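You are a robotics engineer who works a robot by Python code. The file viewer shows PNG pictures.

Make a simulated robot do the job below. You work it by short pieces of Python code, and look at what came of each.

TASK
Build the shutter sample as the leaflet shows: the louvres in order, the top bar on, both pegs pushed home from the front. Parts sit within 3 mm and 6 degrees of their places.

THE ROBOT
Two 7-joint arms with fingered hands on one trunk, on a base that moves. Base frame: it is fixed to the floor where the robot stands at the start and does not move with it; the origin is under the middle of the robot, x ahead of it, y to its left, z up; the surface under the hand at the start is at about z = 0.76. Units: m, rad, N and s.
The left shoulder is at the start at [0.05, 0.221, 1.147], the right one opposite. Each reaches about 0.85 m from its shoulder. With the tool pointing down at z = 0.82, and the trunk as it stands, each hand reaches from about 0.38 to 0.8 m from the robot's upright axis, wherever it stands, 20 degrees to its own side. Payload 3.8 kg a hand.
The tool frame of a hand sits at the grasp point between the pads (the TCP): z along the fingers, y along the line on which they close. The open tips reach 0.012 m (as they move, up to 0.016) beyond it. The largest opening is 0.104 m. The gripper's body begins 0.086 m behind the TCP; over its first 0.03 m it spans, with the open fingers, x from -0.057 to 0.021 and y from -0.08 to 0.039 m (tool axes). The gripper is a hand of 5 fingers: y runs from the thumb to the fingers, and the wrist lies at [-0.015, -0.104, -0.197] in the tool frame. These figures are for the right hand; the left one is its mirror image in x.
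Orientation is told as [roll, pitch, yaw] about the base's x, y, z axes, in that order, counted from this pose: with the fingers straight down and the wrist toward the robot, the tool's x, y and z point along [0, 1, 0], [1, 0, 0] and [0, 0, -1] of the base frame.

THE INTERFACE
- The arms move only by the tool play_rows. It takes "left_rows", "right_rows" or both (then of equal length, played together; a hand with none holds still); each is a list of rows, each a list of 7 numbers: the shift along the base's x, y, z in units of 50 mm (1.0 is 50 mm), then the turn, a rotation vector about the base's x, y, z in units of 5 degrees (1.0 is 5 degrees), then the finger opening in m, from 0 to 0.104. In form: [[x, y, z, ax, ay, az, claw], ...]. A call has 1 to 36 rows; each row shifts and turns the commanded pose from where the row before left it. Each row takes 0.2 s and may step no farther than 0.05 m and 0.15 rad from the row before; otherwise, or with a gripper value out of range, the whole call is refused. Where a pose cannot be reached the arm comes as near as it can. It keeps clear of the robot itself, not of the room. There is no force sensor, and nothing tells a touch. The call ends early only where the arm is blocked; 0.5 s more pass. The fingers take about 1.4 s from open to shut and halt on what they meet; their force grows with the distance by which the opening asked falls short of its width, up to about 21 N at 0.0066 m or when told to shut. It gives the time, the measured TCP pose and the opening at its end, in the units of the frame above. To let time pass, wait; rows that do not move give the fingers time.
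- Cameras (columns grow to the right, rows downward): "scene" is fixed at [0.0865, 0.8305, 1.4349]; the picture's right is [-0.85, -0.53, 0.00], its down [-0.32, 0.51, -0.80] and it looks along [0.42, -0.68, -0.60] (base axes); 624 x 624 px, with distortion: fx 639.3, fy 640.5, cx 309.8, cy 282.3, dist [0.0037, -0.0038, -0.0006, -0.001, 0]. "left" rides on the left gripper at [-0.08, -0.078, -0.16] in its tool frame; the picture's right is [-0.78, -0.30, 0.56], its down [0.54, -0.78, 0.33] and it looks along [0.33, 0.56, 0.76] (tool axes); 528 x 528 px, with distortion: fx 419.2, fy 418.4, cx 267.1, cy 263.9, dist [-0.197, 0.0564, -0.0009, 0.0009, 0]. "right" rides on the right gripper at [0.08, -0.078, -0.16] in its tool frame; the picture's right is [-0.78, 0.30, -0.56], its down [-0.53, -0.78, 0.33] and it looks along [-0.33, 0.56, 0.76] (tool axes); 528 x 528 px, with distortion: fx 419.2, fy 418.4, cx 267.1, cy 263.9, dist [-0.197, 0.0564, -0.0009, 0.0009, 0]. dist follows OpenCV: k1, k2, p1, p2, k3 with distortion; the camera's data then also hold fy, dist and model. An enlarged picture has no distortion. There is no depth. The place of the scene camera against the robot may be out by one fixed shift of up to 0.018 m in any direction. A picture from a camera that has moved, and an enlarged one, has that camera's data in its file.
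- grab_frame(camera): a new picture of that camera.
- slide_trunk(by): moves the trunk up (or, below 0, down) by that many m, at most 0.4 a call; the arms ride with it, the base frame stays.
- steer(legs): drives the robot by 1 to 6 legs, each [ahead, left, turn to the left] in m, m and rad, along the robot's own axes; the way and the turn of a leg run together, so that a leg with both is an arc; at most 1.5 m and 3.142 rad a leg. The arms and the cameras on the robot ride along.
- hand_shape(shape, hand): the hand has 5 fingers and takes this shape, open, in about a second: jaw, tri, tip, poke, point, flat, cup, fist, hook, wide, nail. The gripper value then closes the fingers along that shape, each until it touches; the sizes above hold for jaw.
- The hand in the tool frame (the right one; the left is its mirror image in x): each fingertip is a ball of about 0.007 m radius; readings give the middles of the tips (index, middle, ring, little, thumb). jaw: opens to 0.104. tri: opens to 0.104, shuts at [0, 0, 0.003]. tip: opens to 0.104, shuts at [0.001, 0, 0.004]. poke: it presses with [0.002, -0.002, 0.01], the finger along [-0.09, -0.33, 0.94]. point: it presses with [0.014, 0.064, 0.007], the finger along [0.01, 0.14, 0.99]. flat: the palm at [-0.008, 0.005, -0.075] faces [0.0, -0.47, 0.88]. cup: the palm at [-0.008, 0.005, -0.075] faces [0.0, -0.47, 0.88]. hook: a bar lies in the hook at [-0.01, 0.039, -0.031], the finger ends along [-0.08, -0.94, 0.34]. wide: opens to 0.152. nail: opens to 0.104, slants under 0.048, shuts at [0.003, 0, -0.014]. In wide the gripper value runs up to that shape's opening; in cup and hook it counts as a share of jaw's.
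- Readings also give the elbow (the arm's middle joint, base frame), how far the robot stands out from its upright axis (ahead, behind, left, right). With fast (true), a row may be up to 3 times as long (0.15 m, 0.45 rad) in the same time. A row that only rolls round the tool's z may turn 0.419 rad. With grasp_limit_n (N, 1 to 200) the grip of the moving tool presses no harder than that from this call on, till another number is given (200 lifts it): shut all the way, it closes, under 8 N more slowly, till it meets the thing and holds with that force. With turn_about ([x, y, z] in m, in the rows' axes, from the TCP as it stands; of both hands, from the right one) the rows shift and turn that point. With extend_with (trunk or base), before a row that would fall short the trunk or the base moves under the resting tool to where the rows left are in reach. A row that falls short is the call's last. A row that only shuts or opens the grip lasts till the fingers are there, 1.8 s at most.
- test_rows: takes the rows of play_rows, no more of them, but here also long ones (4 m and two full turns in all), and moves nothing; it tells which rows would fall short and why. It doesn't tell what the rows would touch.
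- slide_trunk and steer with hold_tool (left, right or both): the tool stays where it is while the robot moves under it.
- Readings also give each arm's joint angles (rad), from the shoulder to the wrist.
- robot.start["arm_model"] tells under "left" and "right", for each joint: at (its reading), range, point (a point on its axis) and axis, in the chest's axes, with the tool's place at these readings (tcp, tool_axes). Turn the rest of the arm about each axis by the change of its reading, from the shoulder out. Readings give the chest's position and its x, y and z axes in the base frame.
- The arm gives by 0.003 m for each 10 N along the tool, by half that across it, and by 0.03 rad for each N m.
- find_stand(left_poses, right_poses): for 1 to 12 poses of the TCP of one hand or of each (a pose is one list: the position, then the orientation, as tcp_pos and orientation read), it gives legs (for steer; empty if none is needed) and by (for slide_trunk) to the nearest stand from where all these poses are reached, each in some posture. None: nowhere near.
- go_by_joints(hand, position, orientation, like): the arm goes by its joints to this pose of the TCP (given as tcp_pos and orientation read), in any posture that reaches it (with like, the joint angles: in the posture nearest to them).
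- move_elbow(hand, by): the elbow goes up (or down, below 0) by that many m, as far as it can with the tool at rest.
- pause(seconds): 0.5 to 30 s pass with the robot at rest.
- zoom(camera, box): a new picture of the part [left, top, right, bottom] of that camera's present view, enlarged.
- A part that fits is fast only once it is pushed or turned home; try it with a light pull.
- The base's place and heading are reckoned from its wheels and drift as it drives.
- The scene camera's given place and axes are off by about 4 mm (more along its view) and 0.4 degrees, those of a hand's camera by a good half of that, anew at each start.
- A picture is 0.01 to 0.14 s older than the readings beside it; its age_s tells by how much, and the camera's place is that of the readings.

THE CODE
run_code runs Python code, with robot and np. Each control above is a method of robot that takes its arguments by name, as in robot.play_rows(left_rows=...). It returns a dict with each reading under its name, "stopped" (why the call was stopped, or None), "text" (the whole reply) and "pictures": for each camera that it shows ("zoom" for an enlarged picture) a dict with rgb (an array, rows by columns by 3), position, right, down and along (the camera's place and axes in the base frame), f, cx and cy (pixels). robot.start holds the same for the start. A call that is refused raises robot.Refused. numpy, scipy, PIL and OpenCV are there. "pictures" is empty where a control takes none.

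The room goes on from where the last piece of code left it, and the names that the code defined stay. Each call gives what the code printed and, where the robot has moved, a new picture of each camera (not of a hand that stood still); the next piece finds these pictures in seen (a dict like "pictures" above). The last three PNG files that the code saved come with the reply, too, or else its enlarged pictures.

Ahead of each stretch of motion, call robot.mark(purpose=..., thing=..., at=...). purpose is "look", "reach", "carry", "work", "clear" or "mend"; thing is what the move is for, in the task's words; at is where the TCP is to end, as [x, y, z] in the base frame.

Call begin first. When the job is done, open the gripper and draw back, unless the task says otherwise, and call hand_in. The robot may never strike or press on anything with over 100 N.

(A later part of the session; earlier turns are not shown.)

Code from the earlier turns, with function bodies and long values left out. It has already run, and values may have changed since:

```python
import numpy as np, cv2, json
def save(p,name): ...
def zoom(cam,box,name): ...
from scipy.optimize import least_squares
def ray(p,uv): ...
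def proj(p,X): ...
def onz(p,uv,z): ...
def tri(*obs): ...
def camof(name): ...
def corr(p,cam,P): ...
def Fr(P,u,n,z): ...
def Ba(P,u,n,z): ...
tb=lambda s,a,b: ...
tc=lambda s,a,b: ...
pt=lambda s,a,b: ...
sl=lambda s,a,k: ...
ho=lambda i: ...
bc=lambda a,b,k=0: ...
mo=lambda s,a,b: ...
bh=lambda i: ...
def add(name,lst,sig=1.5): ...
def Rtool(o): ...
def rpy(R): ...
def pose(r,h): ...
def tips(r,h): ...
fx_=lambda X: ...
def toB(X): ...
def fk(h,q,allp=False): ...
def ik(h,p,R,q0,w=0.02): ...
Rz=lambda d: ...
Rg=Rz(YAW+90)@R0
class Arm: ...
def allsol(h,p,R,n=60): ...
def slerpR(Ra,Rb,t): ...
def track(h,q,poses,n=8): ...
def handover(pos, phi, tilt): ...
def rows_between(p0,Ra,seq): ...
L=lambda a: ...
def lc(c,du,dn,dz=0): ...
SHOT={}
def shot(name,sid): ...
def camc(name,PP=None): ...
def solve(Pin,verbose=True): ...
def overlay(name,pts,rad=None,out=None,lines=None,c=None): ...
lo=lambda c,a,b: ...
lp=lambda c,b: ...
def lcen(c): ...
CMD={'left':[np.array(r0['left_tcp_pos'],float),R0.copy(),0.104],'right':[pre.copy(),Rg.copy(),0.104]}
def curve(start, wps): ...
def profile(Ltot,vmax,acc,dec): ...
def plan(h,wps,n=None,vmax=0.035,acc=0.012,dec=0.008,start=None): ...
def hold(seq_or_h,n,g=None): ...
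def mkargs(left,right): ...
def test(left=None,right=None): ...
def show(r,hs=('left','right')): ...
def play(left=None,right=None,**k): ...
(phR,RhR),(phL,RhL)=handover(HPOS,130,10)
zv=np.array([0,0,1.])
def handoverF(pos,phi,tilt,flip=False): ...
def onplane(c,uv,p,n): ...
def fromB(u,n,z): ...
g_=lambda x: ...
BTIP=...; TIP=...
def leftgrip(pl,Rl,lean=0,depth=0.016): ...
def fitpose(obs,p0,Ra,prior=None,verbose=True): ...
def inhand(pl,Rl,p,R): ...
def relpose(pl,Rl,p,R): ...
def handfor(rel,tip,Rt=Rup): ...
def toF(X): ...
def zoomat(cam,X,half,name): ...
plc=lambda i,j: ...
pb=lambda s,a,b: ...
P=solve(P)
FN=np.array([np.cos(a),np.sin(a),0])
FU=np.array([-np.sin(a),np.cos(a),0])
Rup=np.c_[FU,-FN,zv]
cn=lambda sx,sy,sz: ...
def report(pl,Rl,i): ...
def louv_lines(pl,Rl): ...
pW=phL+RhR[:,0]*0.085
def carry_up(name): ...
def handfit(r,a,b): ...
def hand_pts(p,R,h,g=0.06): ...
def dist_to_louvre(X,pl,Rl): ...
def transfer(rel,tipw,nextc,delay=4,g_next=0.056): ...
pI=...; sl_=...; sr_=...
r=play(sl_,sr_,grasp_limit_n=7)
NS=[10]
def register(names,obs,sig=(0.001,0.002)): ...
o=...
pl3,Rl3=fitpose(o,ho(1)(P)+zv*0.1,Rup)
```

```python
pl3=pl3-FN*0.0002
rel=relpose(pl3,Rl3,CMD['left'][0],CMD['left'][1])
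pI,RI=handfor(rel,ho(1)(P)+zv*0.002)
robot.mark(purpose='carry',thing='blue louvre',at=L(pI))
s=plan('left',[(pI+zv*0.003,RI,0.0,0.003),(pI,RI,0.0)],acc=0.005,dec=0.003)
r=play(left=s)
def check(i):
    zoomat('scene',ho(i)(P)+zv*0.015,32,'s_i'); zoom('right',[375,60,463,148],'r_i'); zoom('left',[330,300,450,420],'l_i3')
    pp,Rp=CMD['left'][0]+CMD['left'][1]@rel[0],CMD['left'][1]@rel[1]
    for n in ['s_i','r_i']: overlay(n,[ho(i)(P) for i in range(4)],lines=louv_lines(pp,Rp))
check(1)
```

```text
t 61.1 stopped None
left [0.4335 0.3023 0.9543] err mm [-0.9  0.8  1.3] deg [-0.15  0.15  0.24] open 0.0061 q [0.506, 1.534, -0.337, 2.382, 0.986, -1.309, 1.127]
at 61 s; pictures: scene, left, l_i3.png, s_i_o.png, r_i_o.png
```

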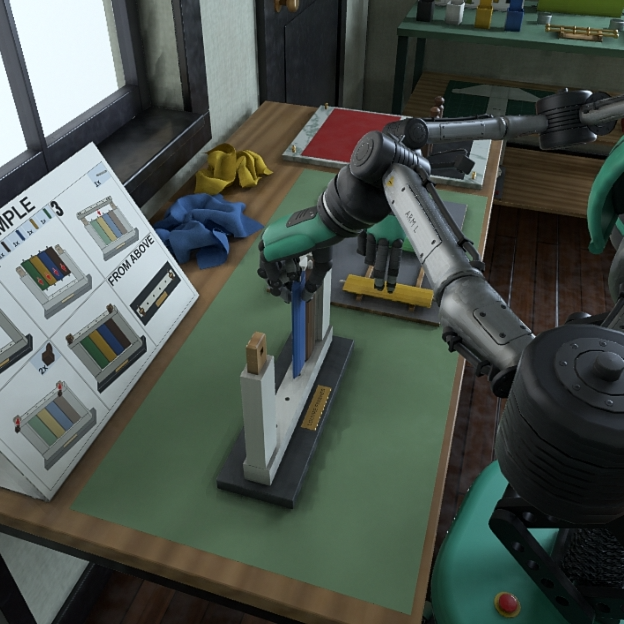

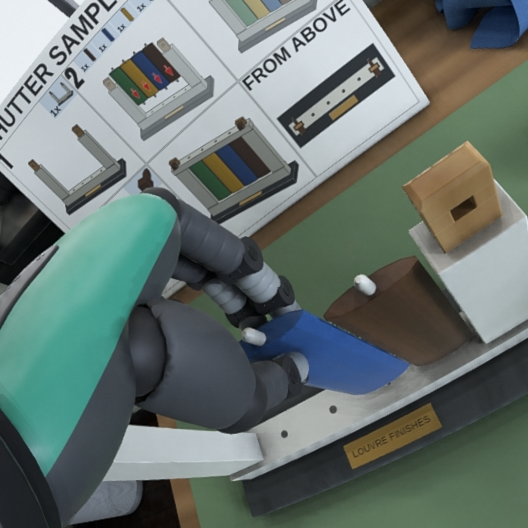

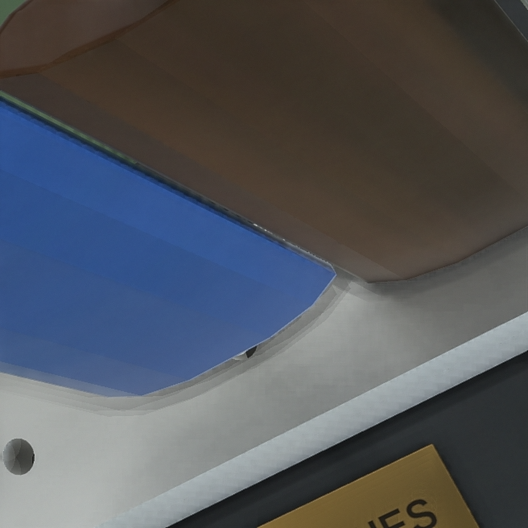

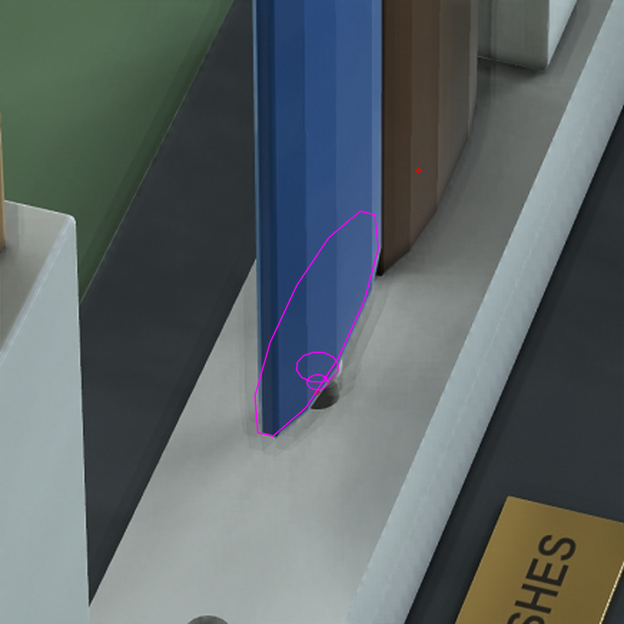

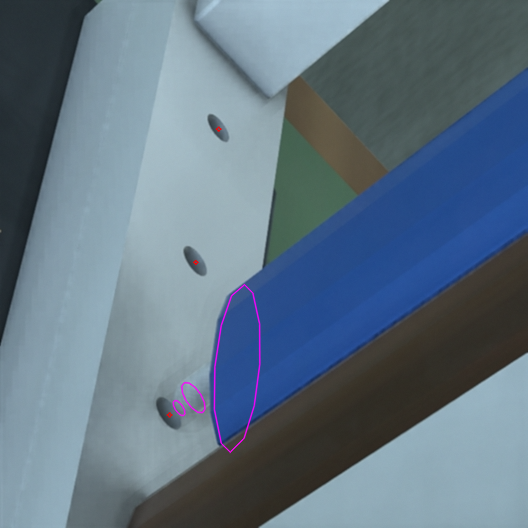

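```python
def insert(i,name,off=np.zeros(3),depth=0.013):
    pE,RI=handfor(rel,ho(i)(P)-zv*depth+off)
    robot.mark(purpose='work',thing=name+' louvre',at=L(pE))
    p0=CMD['left'][0]
    wp=[(pE,RI,0.0)] if not off.any() else [(np.r_[pE[:2],p0[2]-0.001],RI,0.0,0.0005),(pE,RI,0.0)]
    r=play(left=plan('left',wp,vmax=0.0032,acc=0.003,dec=0.003)); print(r['left_fingertips'])
    zoomat('scene',ho(i)(P)+zv*0.015,32,'s_i'); zoomat('scene',ho(i)(P)+zv*0.085,75,'s_i2'); zoom('right',[375,60,463,148],'r_i')
    for n in ['s_i','s_i2','r_i']: overlay(n,[ho(k)(P) for k in range(4)],lines=louv_lines(ho(i)(P)+zv*0.074,Rup))
    return r
r=insert(1,'blue')
```

```text
t 62.7 stopped None
left [0.4354 0.3024 0.9403] err mm [1.  0.9 2.3] deg [-0.15  0.15  0.24] open 0.0061 q [0.48, 1.534, -0.361, 2.382, 0.942, -1.279, 1.147]
[[-0.0092, 0.0079, 0.0037], [0.009, 0.0076, 0.0042], [0.0248, -0.0044, -0.0651], [0.0374, -0.005, -0.0714], [0.0006, -0.0137, 0.0034]]
at 63 s; pictures: scene, left, s_i_o.png, s_i2_o.png, r_i_o.png
```

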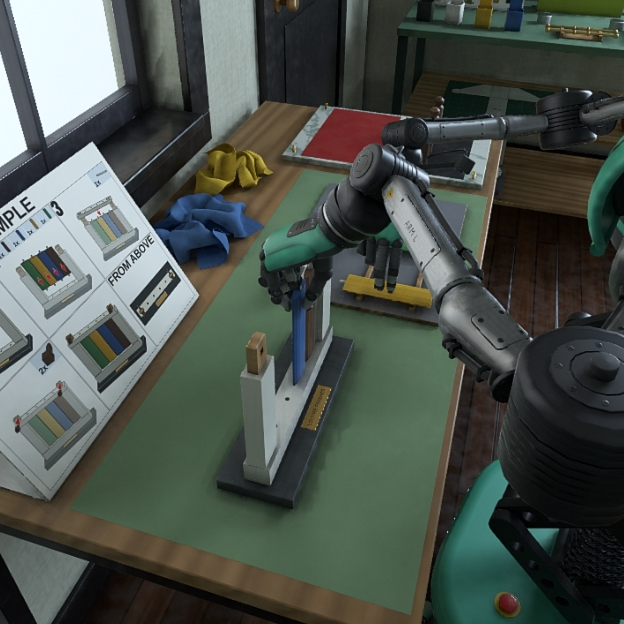

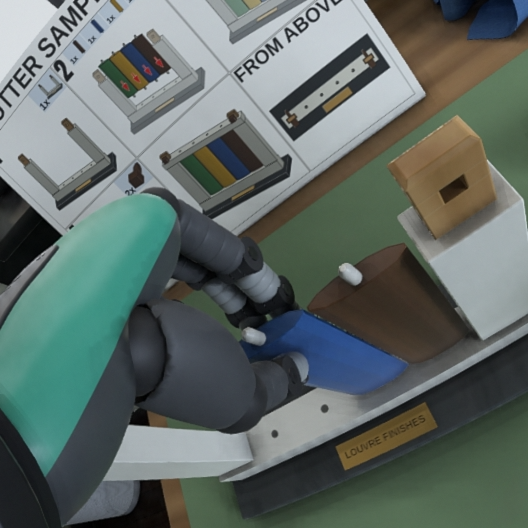

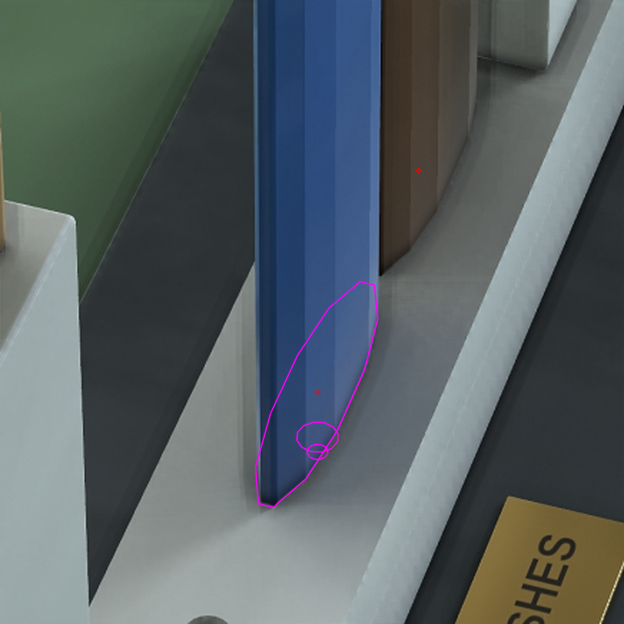

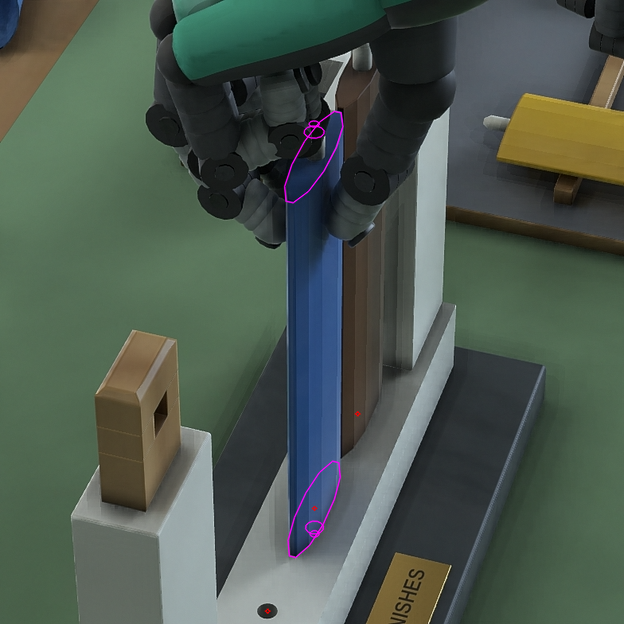

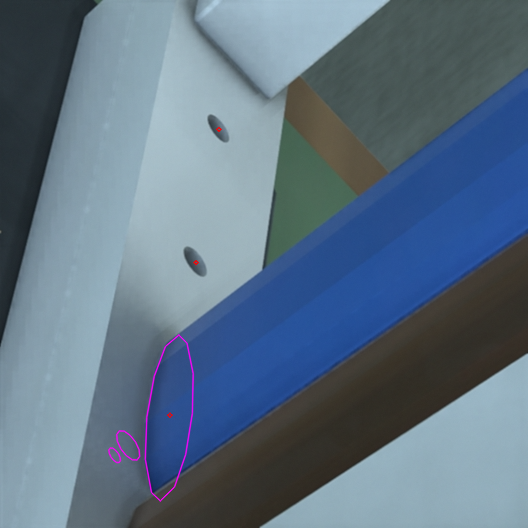

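```python
def release_and_next(name,nextname,pWait=None,RWait=None):
    pWait=pW if pWait is None else pWait; RWait=RhL if RWait is None else RWait
    robot.mark(purpose='clear',thing=name+' louvre',at=L(pWait))
    p0,R_=CMD['left'][0],CMD['left'][1]
    s1=[(p0+zv*0.0008,R_,0.030)]
    sl_=s1+plan('left',[(p0+zv*0.115,R_,0.04,0.05),(pWait,RWait,0.04)],start=s1[-1],acc=0.008)
    g=lcen(nextname); g[2]=0.7840
    sr_=plan('right',[(g,Rg,0.054)],dec=0.004,acc=0.005)
    sr_=hold('right',len(sl_)-len(sr_))+sr_
    r=play(sl_,sr_); print(tips(r,'right'))
    zoomat('scene',ho(2)(P)+zv*0.085,85,'s_i2')
    zoom('right',[60,170,330,440],'r4')
    return r,g
r,g=release_and_next('blue','yellow')
```

```text
t 67.7 stopped None
left [0.4852 0.0801 1.0828] err mm [1.2 1.1 2. ] deg [-0.01  0.14  0.36] open 0.0381 q [1.161, 0.702, -0.56, 2.044, 1.279, -1.489, 0.15]
right [0.425  0.0314 0.7848] err mm [-0.3  0.3  0.8] deg [-0.01  0.06  0.1 ] open 0.0543 q [1.011, 0.466, -1.157, 1.611, 1.454, -1.211, -0.913]
[[ 0.408   0.062   0.7804]
 [ 0.4249  0.0672  0.781 ]
 [ 0.4511  0.0313  0.8396]
 [ 0.4616  0.0329  0.8468]
 [ 0.4333 -0.0018  0.7821]]
at 68 s; pictures: scene, right, left, s_i2.png, r4.png
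```

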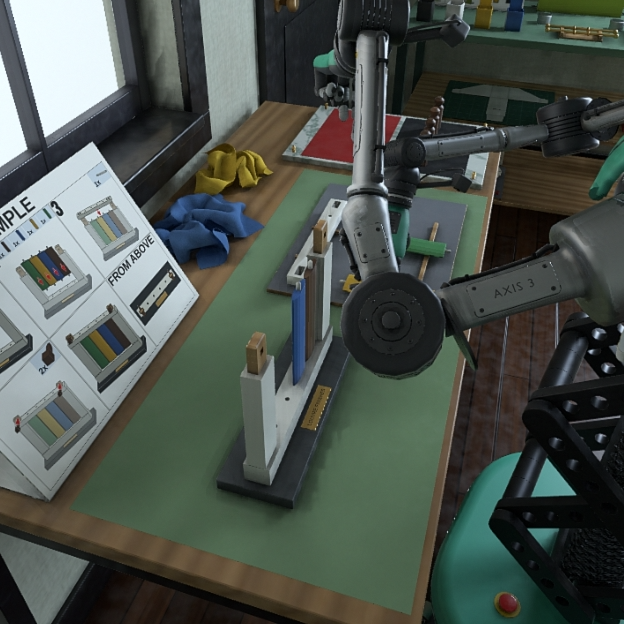

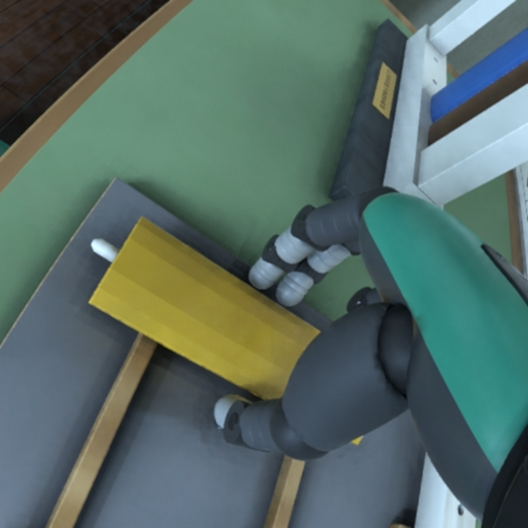

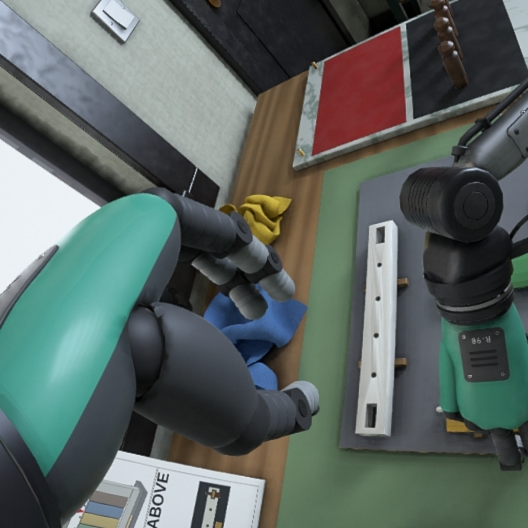

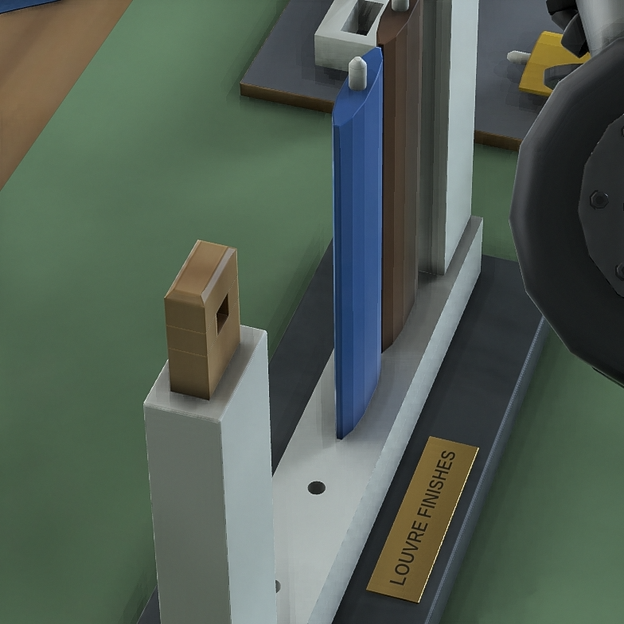

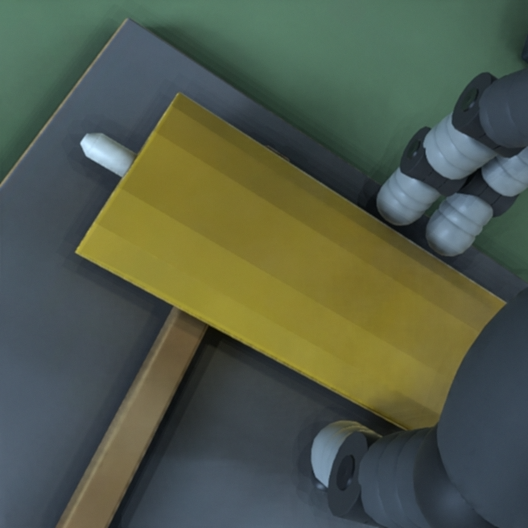

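```python
robot.mark(purpose='reach',thing='yellow louvre',at=L(g))
r=play(right=hold('right',1,0.030),grasp_limit_n=5)
print(r['right_fingertips'])
zoom('right',[230,250,330,350],'r7')
zoom('right',[190,360,290,460],'r8')
```

```text
t 68.8 stopped None
right [0.4253 0.0314 0.7843] err mm [-0.   0.3  0.3] deg [-0.01  0.06  0.1 ] open 0.0414 q [1.011, 0.464, -1.159, 1.609, 1.454, -1.211, -0.915]
[[0.0102, 0.028, 0.004], [-0.0089, 0.0286, 0.0039], [-0.0257, -0.0085, -0.061], [-0.0376, -0.0082, -0.067], [0.0, -0.0292, 0.0034]]
at 69 s; pictures: scene, right, r7.png, r8.png
```

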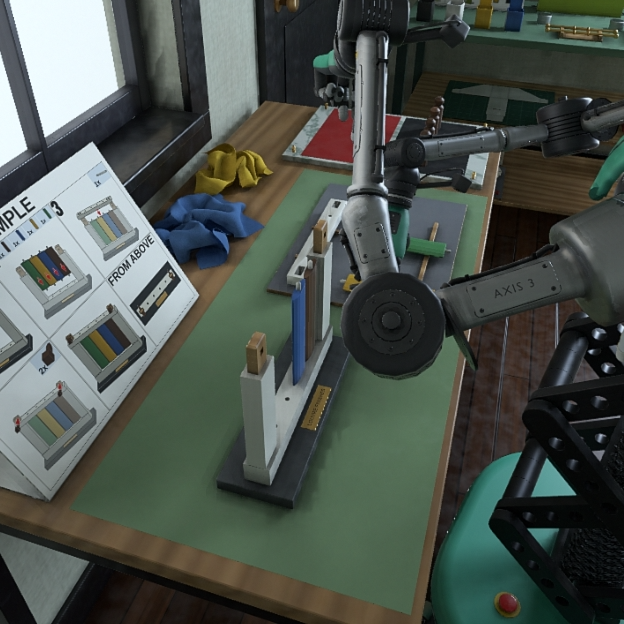

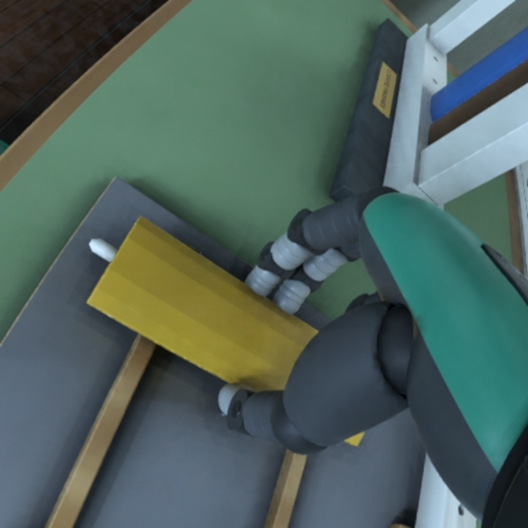

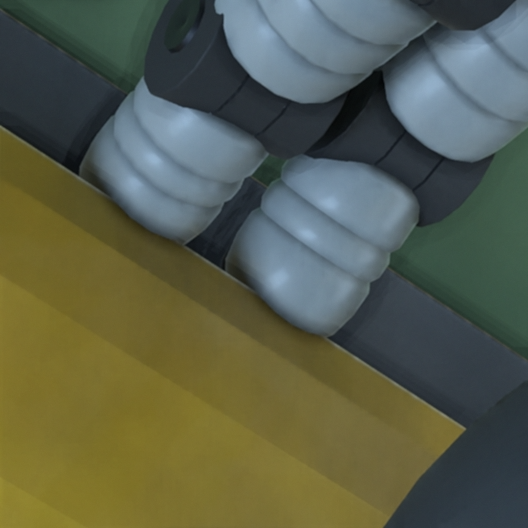

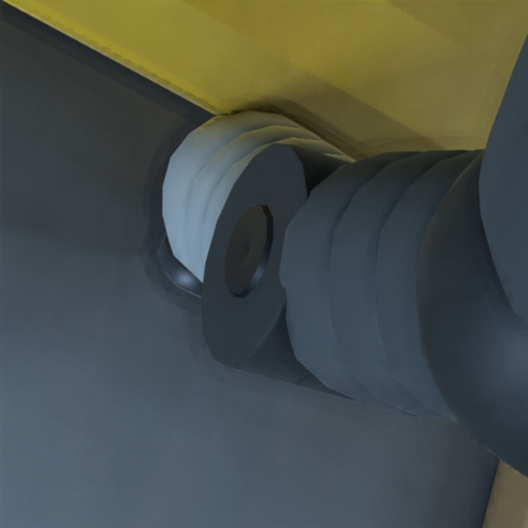

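```python
p0=CMD['right'][0]+zv*0.018
s=plan('right',[(p0+zv*0.075+(phR-p0)*[0.15,0.15,0],slerpR(Rg,RhR,0.22),0.030,0.08),(phR,RhR,0.030)],vmax=0.03,acc=0.007,dec=0.007,start=[p0,Rg,0.03])
LP=hand_pts(CMD['left'][0],CMD['left'][1],'left',0.04)
ex=np.array([(0.02,0.0,-0.14),(-0.05,0.0,-0.14),(-0.015,-0.03,-0.19),(-0.015,-0.07,-0.23)])
cl=[round(1000*np.linalg.norm(np.vstack([hand_pts(p,R,'right'),p+ex@R.T])[:,None]-LP[None],axis=2).min()) for p,R,g in s]; print(cl)
if min(cl)>60: r=carry_up('yellow')
```

```text
[102, 98, 91, 81, 77, 81, 78, 75, 79, 85, 94, 102, 104, 108, 113, 119, 124, 128, 130, 131]
t 70.0 stopped None
right [0.426  0.0308 0.8014] err mm [ 0.7 -0.3 -0.6] deg [-0.01  0.06  0.04] open 0.0414 q [1.03, 0.471, -1.143, 1.637, 1.464, -1.237, -0.885]
gap 0.057499999999999996
lowest tip 0.8040738563431532
t 74.3 stopped None
right [0.4993 0.0609 0.9415] err mm [-0.7  0.9  1.5] deg [-0.22 -0.11 -0.18] open 0.0407 q [0.894, 0.391, -0.798, 1.279, 2.122, -1.08, 0.054]
[[0.0102, 0.028, 0.004], [-0.0089, 0.0286, 0.0039], [-0.0255, -0.0057, -0.0637], [-0.0373, -0.006, -0.0688], [0.0, -0.0292, 0.0034]]
at 74 s; pictures: scene, right, r_h.png, l_h.png
```

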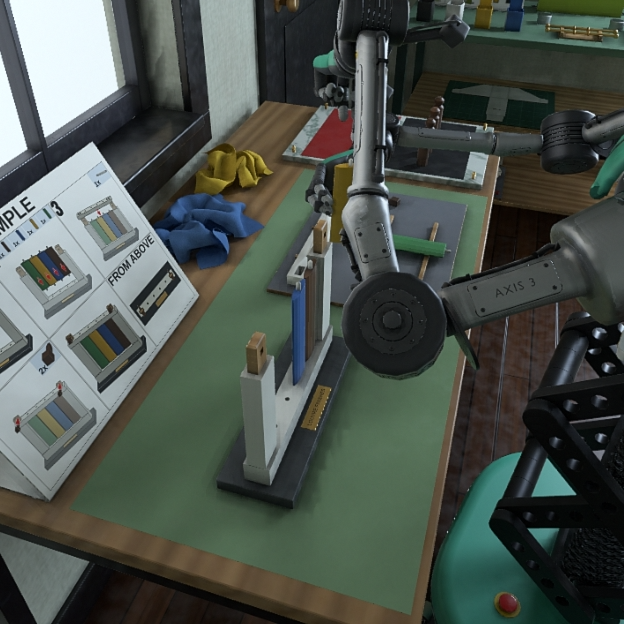

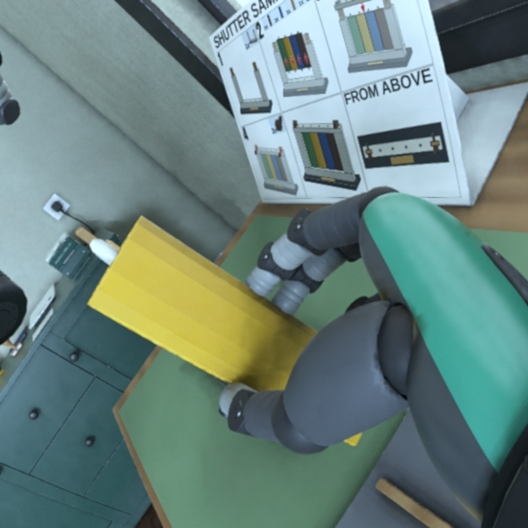

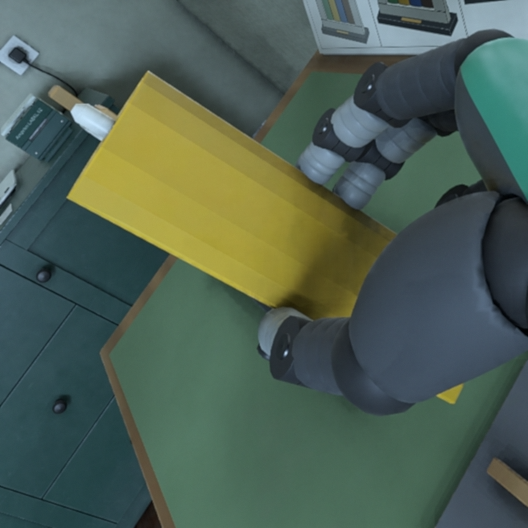

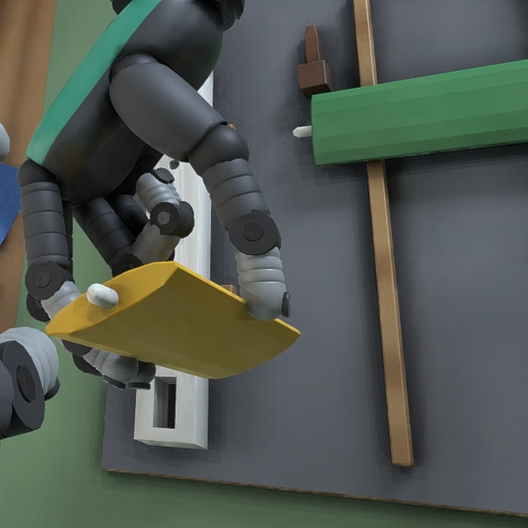

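```python
pl,Rl=handfit(r,[(148,70),(68,198),(73,111),(454,404)],[(45,332),(175,263),(92,293),(301,335),(215,379)])
gL,RgL=leftgrip(pl,Rl)
robot.mark(purpose='carry',thing='yellow louvre',at=L(gL))
s=plan('left',[(gL+Rl[:,2]*0.04,RgL,0.032,0.02),(gL,RgL,0.022)],dec=0.006)
r=play(left=s+hold(s,1,0.0),grasp_limit_n=3)
print(r['left_fingertips'],r['right_fingertips'],r['right_opening'])
zoom('left',[235,295,385,405],'l_h3')
```

```text
res [ 0.1  2.3  1.7 -1.4  0.6 -3.9 -3.4 -3.7  2.1 -1.2  2.5  1.7  1.2 -1.  -2.9 -2.6  4.3 -1.3]
in right tool [-4.  -0.5  2.9] [ 1.3 -0.4 -0.6]
t 77.7 stopped None
left [0.4908 0.0696 0.9952] err mm [-0.7  0.7  0.8] deg [ 0.09 -0.06  0.2 ] open 0.0065 q [0.974, 0.728, -0.639, 2.065, 1.145, -1.33, 0.084]
[[-0.0095, 0.0098, 0.0035], [0.0085, 0.0101, 0.004], [0.0246, -0.0059, -0.0598], [0.0367, -0.0072, -0.0647], [0.0003, -0.0123, 0.0025]] [[0.0081, 0.0275, 0.005], [-0.0089, 0.0286, 0.0039], [-0.0255, -0.0057, -0.0637], [-0.0373, -0.006, -0.0688], [0.0, -0.0292, 0.0034]] 0.0399
at 78 s; pictures: scene, left, l_h3.png
```

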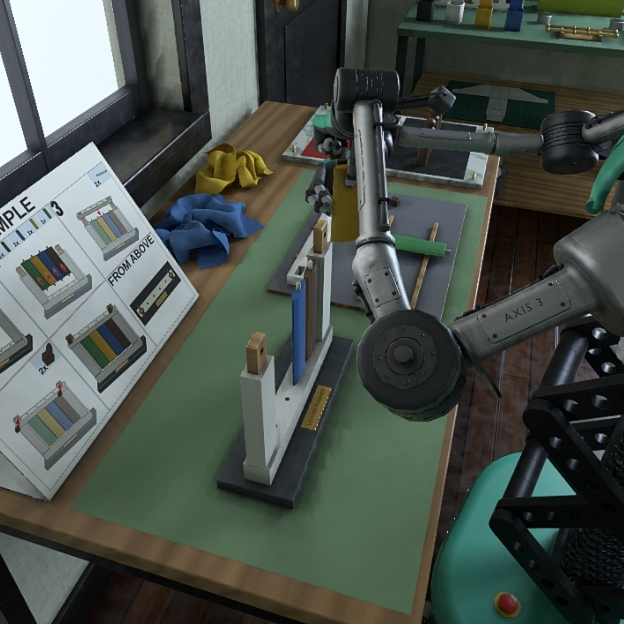

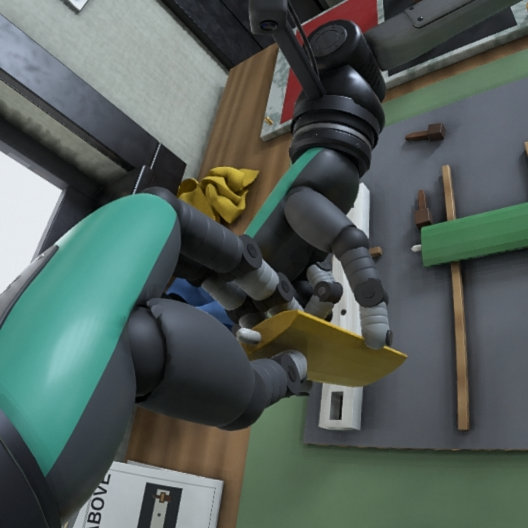

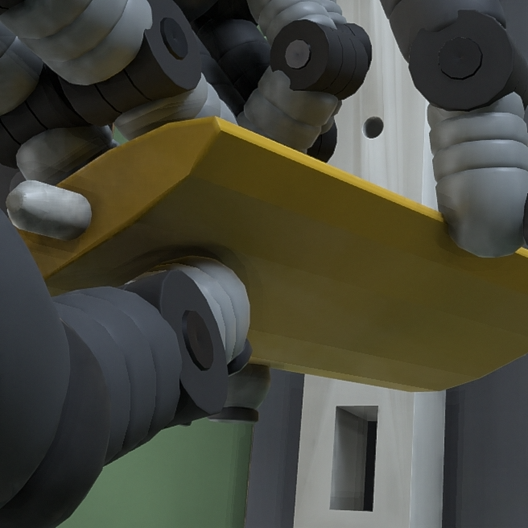

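```python
rel=relpose(pl,Rl,gL,RgL)
gy=lcen('green')+[0,0,0.035]
sl_,sr_,pI=transfer(rel,ho(2)(P)+FU*0.012+zv*0.012,[(gy+zv*0.09+[0.02,0,0],slerpR(RhR,Rg,0.8),0.06,0.08),(gy,Rg,0.056)])
kw,_=mkargs(sl_,sr_); t=robot.test_rows(**kw); print(t['text'][:200])
if t['text'].startswith('every row'):
    robot.mark(purpose='carry',thing='yellow louvre',at=L(pI))
    r=play(sl_,sr_,grasp_limit_n=7); print(r['left_fingertips'])
    zoomat('scene',ho(2)(P)+zv*0.02+FU*0.01,32,'s_i')
    zoomat('scene',ho(2)(P)+zv*0.175+FU*0.015,32,'s_i3')
    zoom('left',[235,290,425,480],'l_i')
```

```text
right-louvre clearance [26, 26, 30, 47, 67, 72, 79, 86, 101, 123, 148, 177, 210, 246, 279, 311, 341, 371, 395, 404, 403, 400, 398, 398]
hand-hand [63, 61, 59, 63, 73, 74, 80, 92, 112, 138, 166, 195, 226, 261, 295, 326, 348, 370, 391, 403, 408, 412, 415, 416]
[-131.4   66.7  189.3] [-157.8   63.1   58. ] [-151.5   56.1  205.7]
[-105.    70.3  187.6] [-130.9   67.5   56.2] [-126.1   61.8  204. ]
[-78.4  70.3 185. ] [-103.7   68.2   53.4] [-100.1   63.5  201.3]
[-51.8  68.1 181.8] [-76.7  66.5  50.2] [-74.   62.8 198.1]
[-25.3  65.7 178.7] [-49.7  64.6  46.9] [-47.9  61.9 194.9]
[  1.2  63.3 175.5] [-22.7  62.7  43.6] [-21.6  61.1 191.6]
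[ 25.1  54.4 170.9] [ 1.8 54.2 39. ] [  2.1  53.6 187. ]
[ 35.7  37.  165.4] [12.6 36.9 33.4] [ 12.7  36.9 181.4]
[ 37.   20.9 161.2] [14.  20.9 29.2] [ 14.   20.9 177.2]
[ 36.4   9.3 158.3] [13.4  9.3 26.3] [ 13.4   9.3 174.3]
[ 36.    2.3 156.6] [13.   2.3 24.6] [ 13.    2.3 172.6]
[ 35.9  -0.  156. ] [12.9  0.  24. ] [ 12.9   0.  172. ]
every row is in reach
left fingertips at the last pose, as now bent (base frame): [[0.429, 0.352, 0.963], [0.424, 0.369, 0.963], [0.405, 0.381, 1.027], [0.401, 0.392, 1.032], [0.405, 0.355, 0.964]]
ri
t 84.0 stopped None
left [0.4174 0.3578 0.9657] err mm [ 0.5 -0.3  0.9] deg [-0.04  0.17 -0.03] open 0.0052 q [0.588, 1.969, -0.513, 2.367, 1.21, -0.922, 1.11]
right [ 0.4621 -0.1138  0.8165] err mm [-1.3 -0.5 -0.3] deg [ 0.07  0.2  -0.36] open 0.0573 q [0.951, 0.726, -0.92, 1.616, 1.623, -1.4, -1.166]
[[-0.0073, 0.0103, 0.0038], [0.0087, 0.0092, 0.0038], [0.025, -0.0052, -0.0657], [0.0377, -0.005, -0.0692], [-0.0003, -0.0111, 0.0032]]
at 84 s; pictures: scene, right, left, s_i.png, s_i3.png, l_i.png
```

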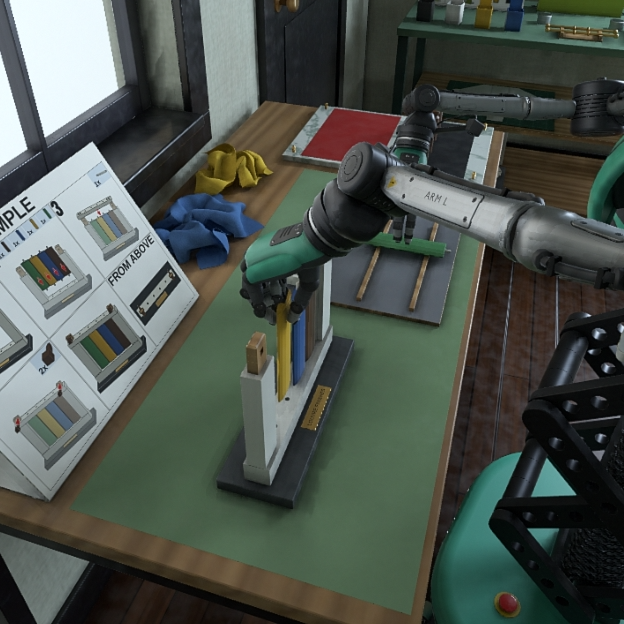

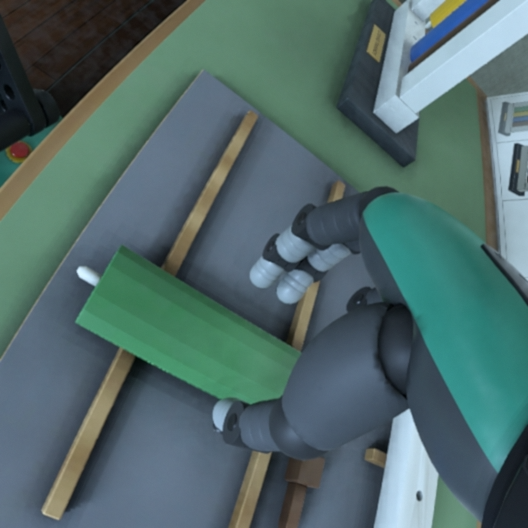

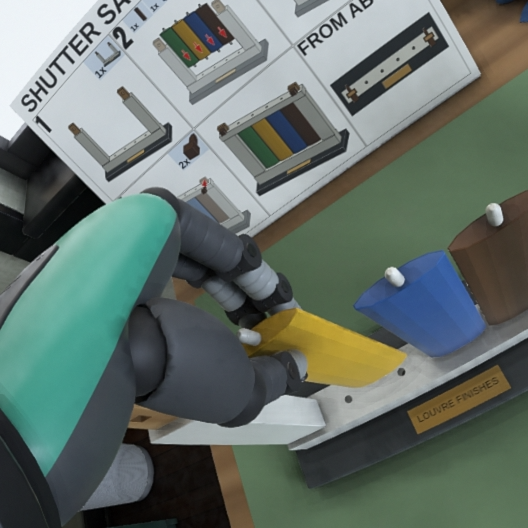

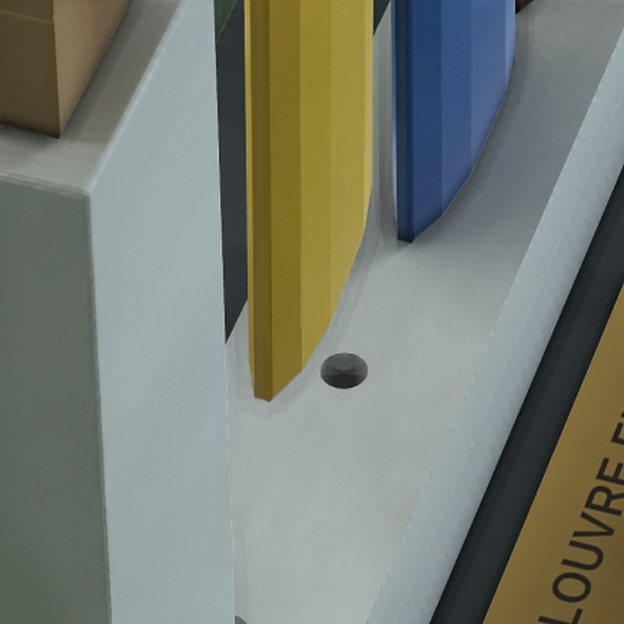

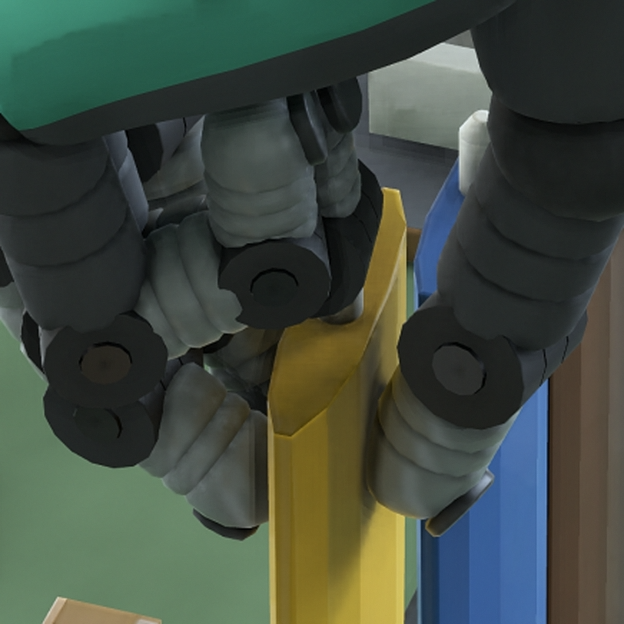

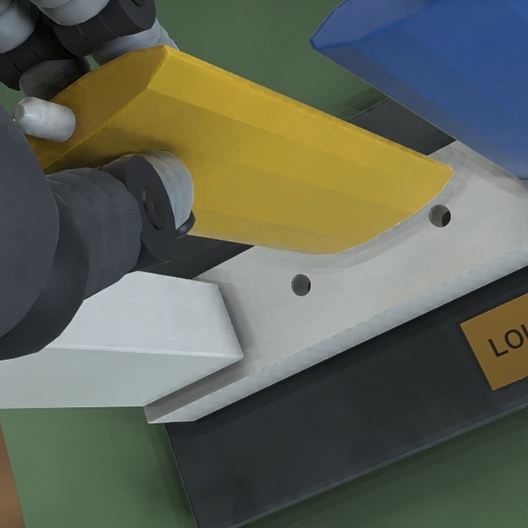

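```python
zoom('left',[330,335,420,425],'l_i3')
zoom('left',[230,290,320,380],'l_i4')
zoom('right',[375,0,463,88],'r_i')
```

```text
at 84 s; pictures: l_i3.png, l_i4.png, r_i.png
```

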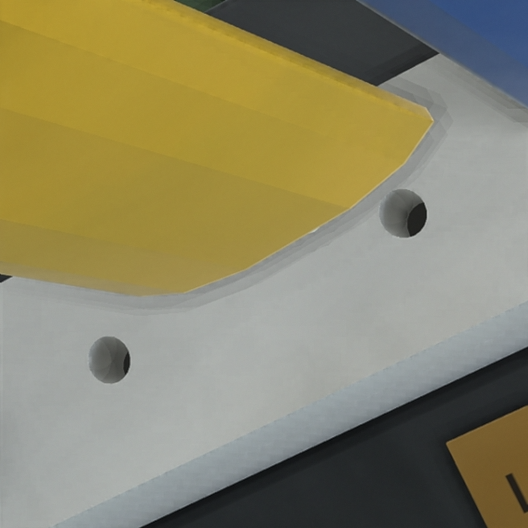

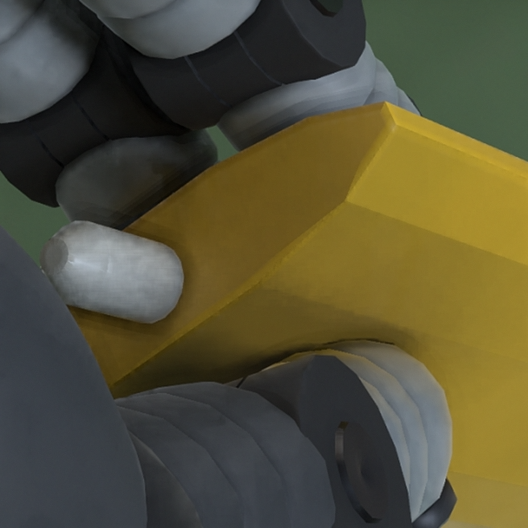

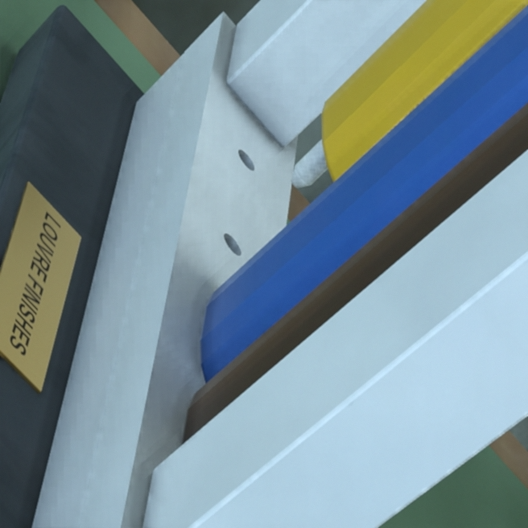

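```python
register(['l_i','l_i3','l_i4'],[('l_i3',ho(2),(403,213)),('l_i3',ho(3),(109.5,360)),('l_i3',plc(1,1),(446,442)),('l_i',plc(1,0),(493,390))])
register(['r_i'],[('r_i',ho(3),(246,159.5)),('r_i',ho(2),(232.5,244)),('r_i',plc(1,0),(29,181)),('r_i',plc(1,1),(81,237)),('r_i',plc(0,1),(41,391))])
o=[('s_i',cn(1,-1,-1),(255,398)),('s_i',cn(1,1,-1),(271,401)),('s_i3',cn(1,-1,1),(273,432)),('s_i3',cn(1,1,1),(291,436)),('s_i3',cn(-1,-1,1),(383,187)),('s_i3',cn(-1,1,1),(399,190)),
('l_i3',cn(-1,1,-1),(433,121)),('l_i3',cn(-1,-1,-1),(427,108)),('l_i3',(0.0165,0.0037,-0.074),(186,292)),('l_i3',(-0.006,0.005,-0.074),(352,209)),('l_i3',(cn(1,1,1),cn(1,1,-1)),(20,277)),('l_i3',(cn(-1,-1,1),cn(-1,-1,-1)),(250,31)),
('l_i4',TIP,(56,255)),('l_i4',cn(-1,1,1),(395,125)),('l_i4',cn(-1,-1,1),(386,101)),('r_i',BTIP,(296,181))]
pl3,Rl3=fitpose(o,ho(2)(P)+zv*0.1,Rup); report(pl3,Rl3,2)
for n in ['l_i3','r_i','s_i']: overlay(n,[ho(i)(P) for i in range(4)],lines=louv_lines(pl3,Rl3))
inhand(pl3,Rl3,*CMD['left'][:2])
```

```text
register [ 0.4 -0.8 -0.6  0.5  0.8  0.3] res [ 0.3 -0.5 -0.2 -0.3 -0.1  0.6  0.1  0.3]
register [ 0.4  0.3 -0.  -0.6  0.1  0.4] res [ 0.1  0.4  0.1  0.3 -0.8 -0.4  0.1 -0.3  0.6  0.1]
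res [  0.2  -1.3   0.5  -0.9  -1.3   0.9  -0.8   0.4  -2.1  -1.8  -0.4  -1.7   4.3  -1.1   0.9  -3.4   4.   -0.3 -12.3   6.2  -1.4   1.3  -4.9   2.6   4.8   0.6
   1.5  -1.   -3.4   4.1]
tip-hole (u,n,z) [ 7.5  1.6 15.3] top-hole [ 12.7  -2.1 187.2] rot about (u,n,z) [-1.16 -1.76  3.15]
top [  0.4  -1.8 -19.2] pin tip [ -4.5   1.6 140.7] rot(tool axes) [-1.2 -1.8 -3.1]
at 84 s; pictures: l_i3_o.png, r_i_o.png, s_i_o.png
```

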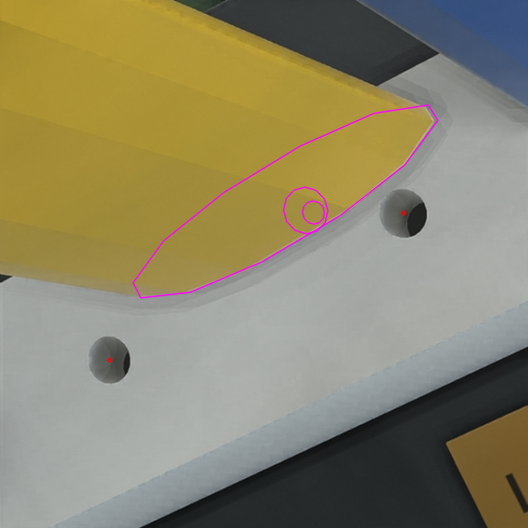

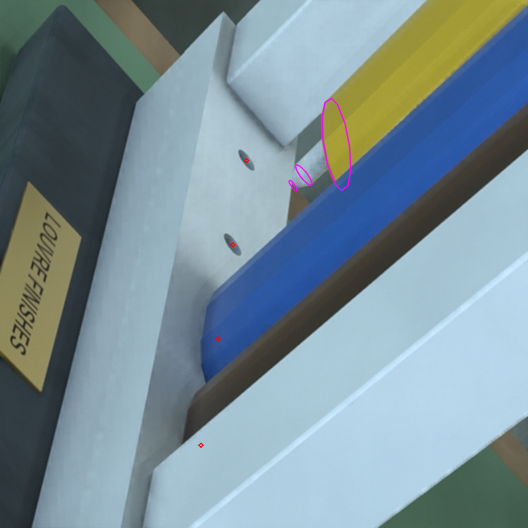

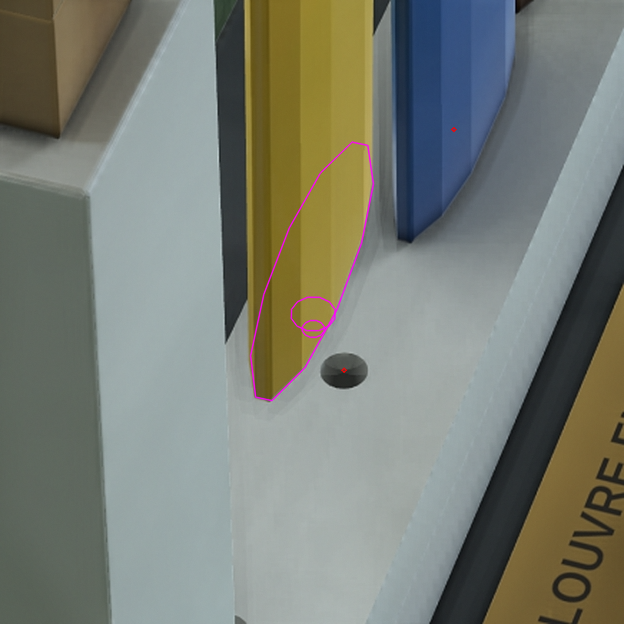

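```python
o[9]=('l_i3',(-0.008,0.005,-0.074),(352,209))
pl3,Rl3=fitpose(o,pl3,Rl3); report(pl3,Rl3,2)
rel=relpose(pl3,Rl3,CMD['left'][0],CMD['left'][1])
pI,RI=handfor(rel,ho(2)(P)+zv*0.002)
robot.mark(purpose='carry',thing='yellow louvre',at=L(pI))
s=plan('left',[(pI+zv*0.003,RI,0.0,0.003),(pI,RI,0.0)],acc=0.005,dec=0.003)
r=play(left=s)
def check(i,rbox=None):
    zoomat('scene',ho(i)(P)+zv*0.015,32,'s_i'); zoom('left',[330,310,440,420],'l_i3')
    if rbox: zoom('right',rbox,'r_i')
    pp,Rp=CMD['left'][0]+CMD['left'][1]@rel[0],CMD['left'][1]@rel[1]
    for n in ['s_i']+(['r_i'] if rbox else []): overlay(n,[ho(i)(P) for i in range(4)],lines=louv_lines(pp,Rp))
check(2,[395,10,445,60])
```

```text
res [-0.7 -0.  -0.4  0.5 -1.4  0.1 -0.9 -0.4 -1.9 -2.  -0.2 -1.8  1.9  0.4 -1.5 -2.   1.4  0.8 -1.5 -0.3 -2.7 -0.3 -5.2  2.3  4.7  0.7  1.5 -0.9 -3.1  3.1]
tip-hole (u,n,z) [ 7.9  1.6 15.4] top-hole [ 12.7  -2.1 187.3] rot about (u,n,z) [-1.17 -1.63  3.11]
t 85.3 stopped None
left [0.4207 0.3471 0.9524] err mm [-0.5  0.1  0.9] deg [-0.03 -0.13  0.18] open 0.0055 q [0.52, 1.883, -0.454, 2.356, 1.164, -0.979, 1.08]
at 85 s; pictures: scene, left, r_i.png, s_i_o.png, r_i_o.png
```

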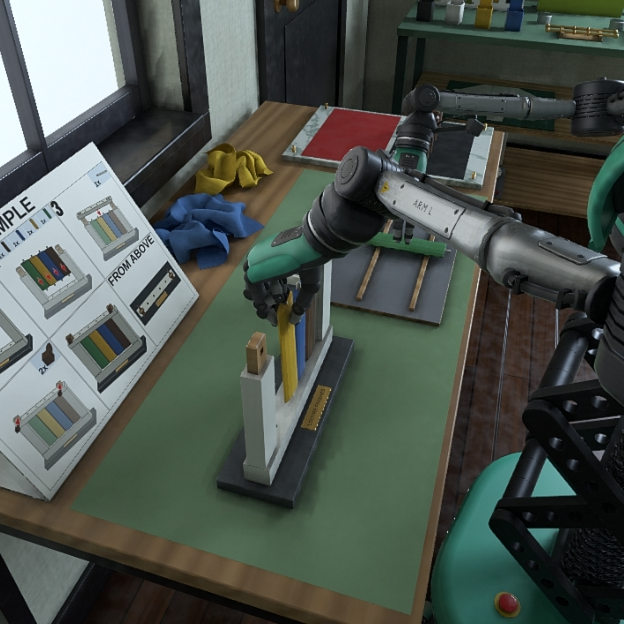

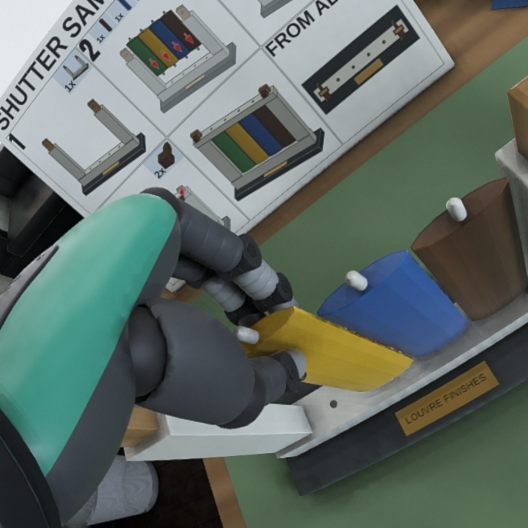

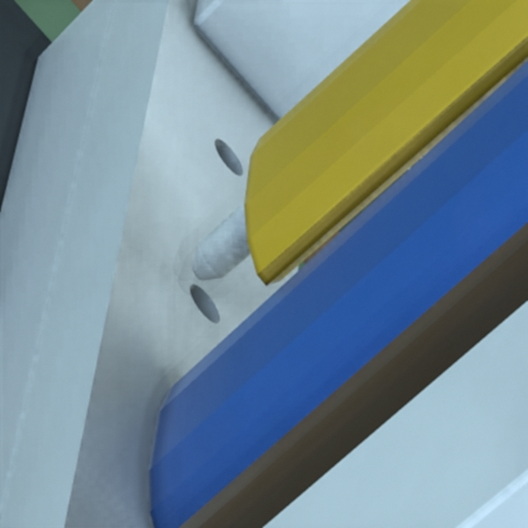

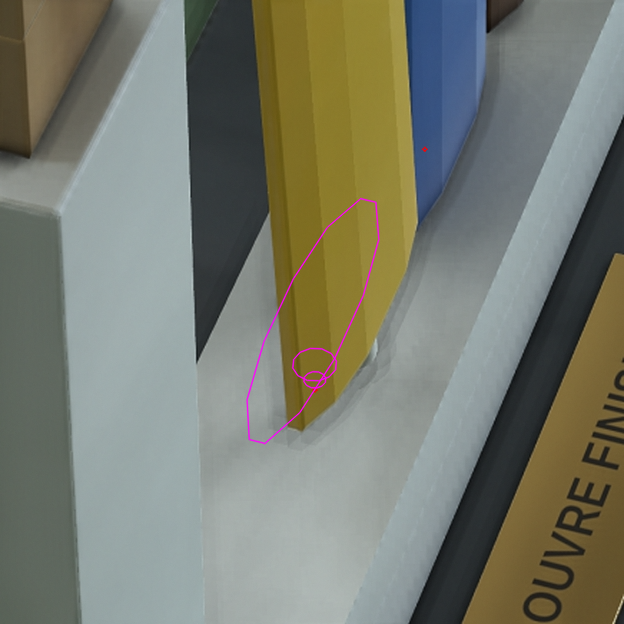

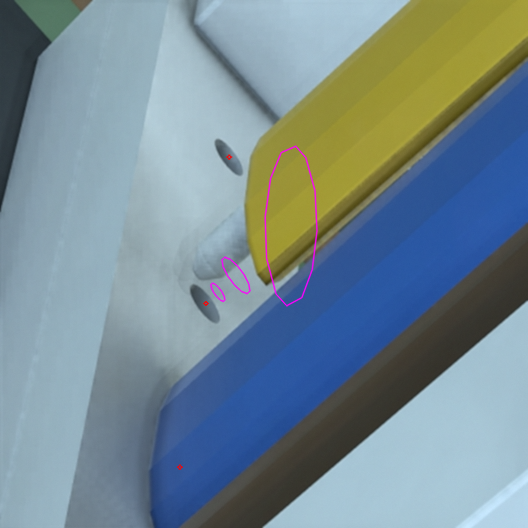

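```python
print(r['left_fingertips'])
zoomat('scene',ho(2)(P)+zv*0.16,32,'s_i3')
zoom('left',[330,335,420,425],'l_i3')
zoom('left',[230,270,370,410],'l_i4')
```

```text
[[-0.0073, 0.0103, 0.0038], [0.0087, 0.0092, 0.0038], [0.025, -0.0052, -0.0657], [0.0367, -0.0051, -0.0708], [-0.0003, -0.0111, 0.0032]]
at 85 s; pictures: s_i3.png, l_i3.png, l_i4.png
```

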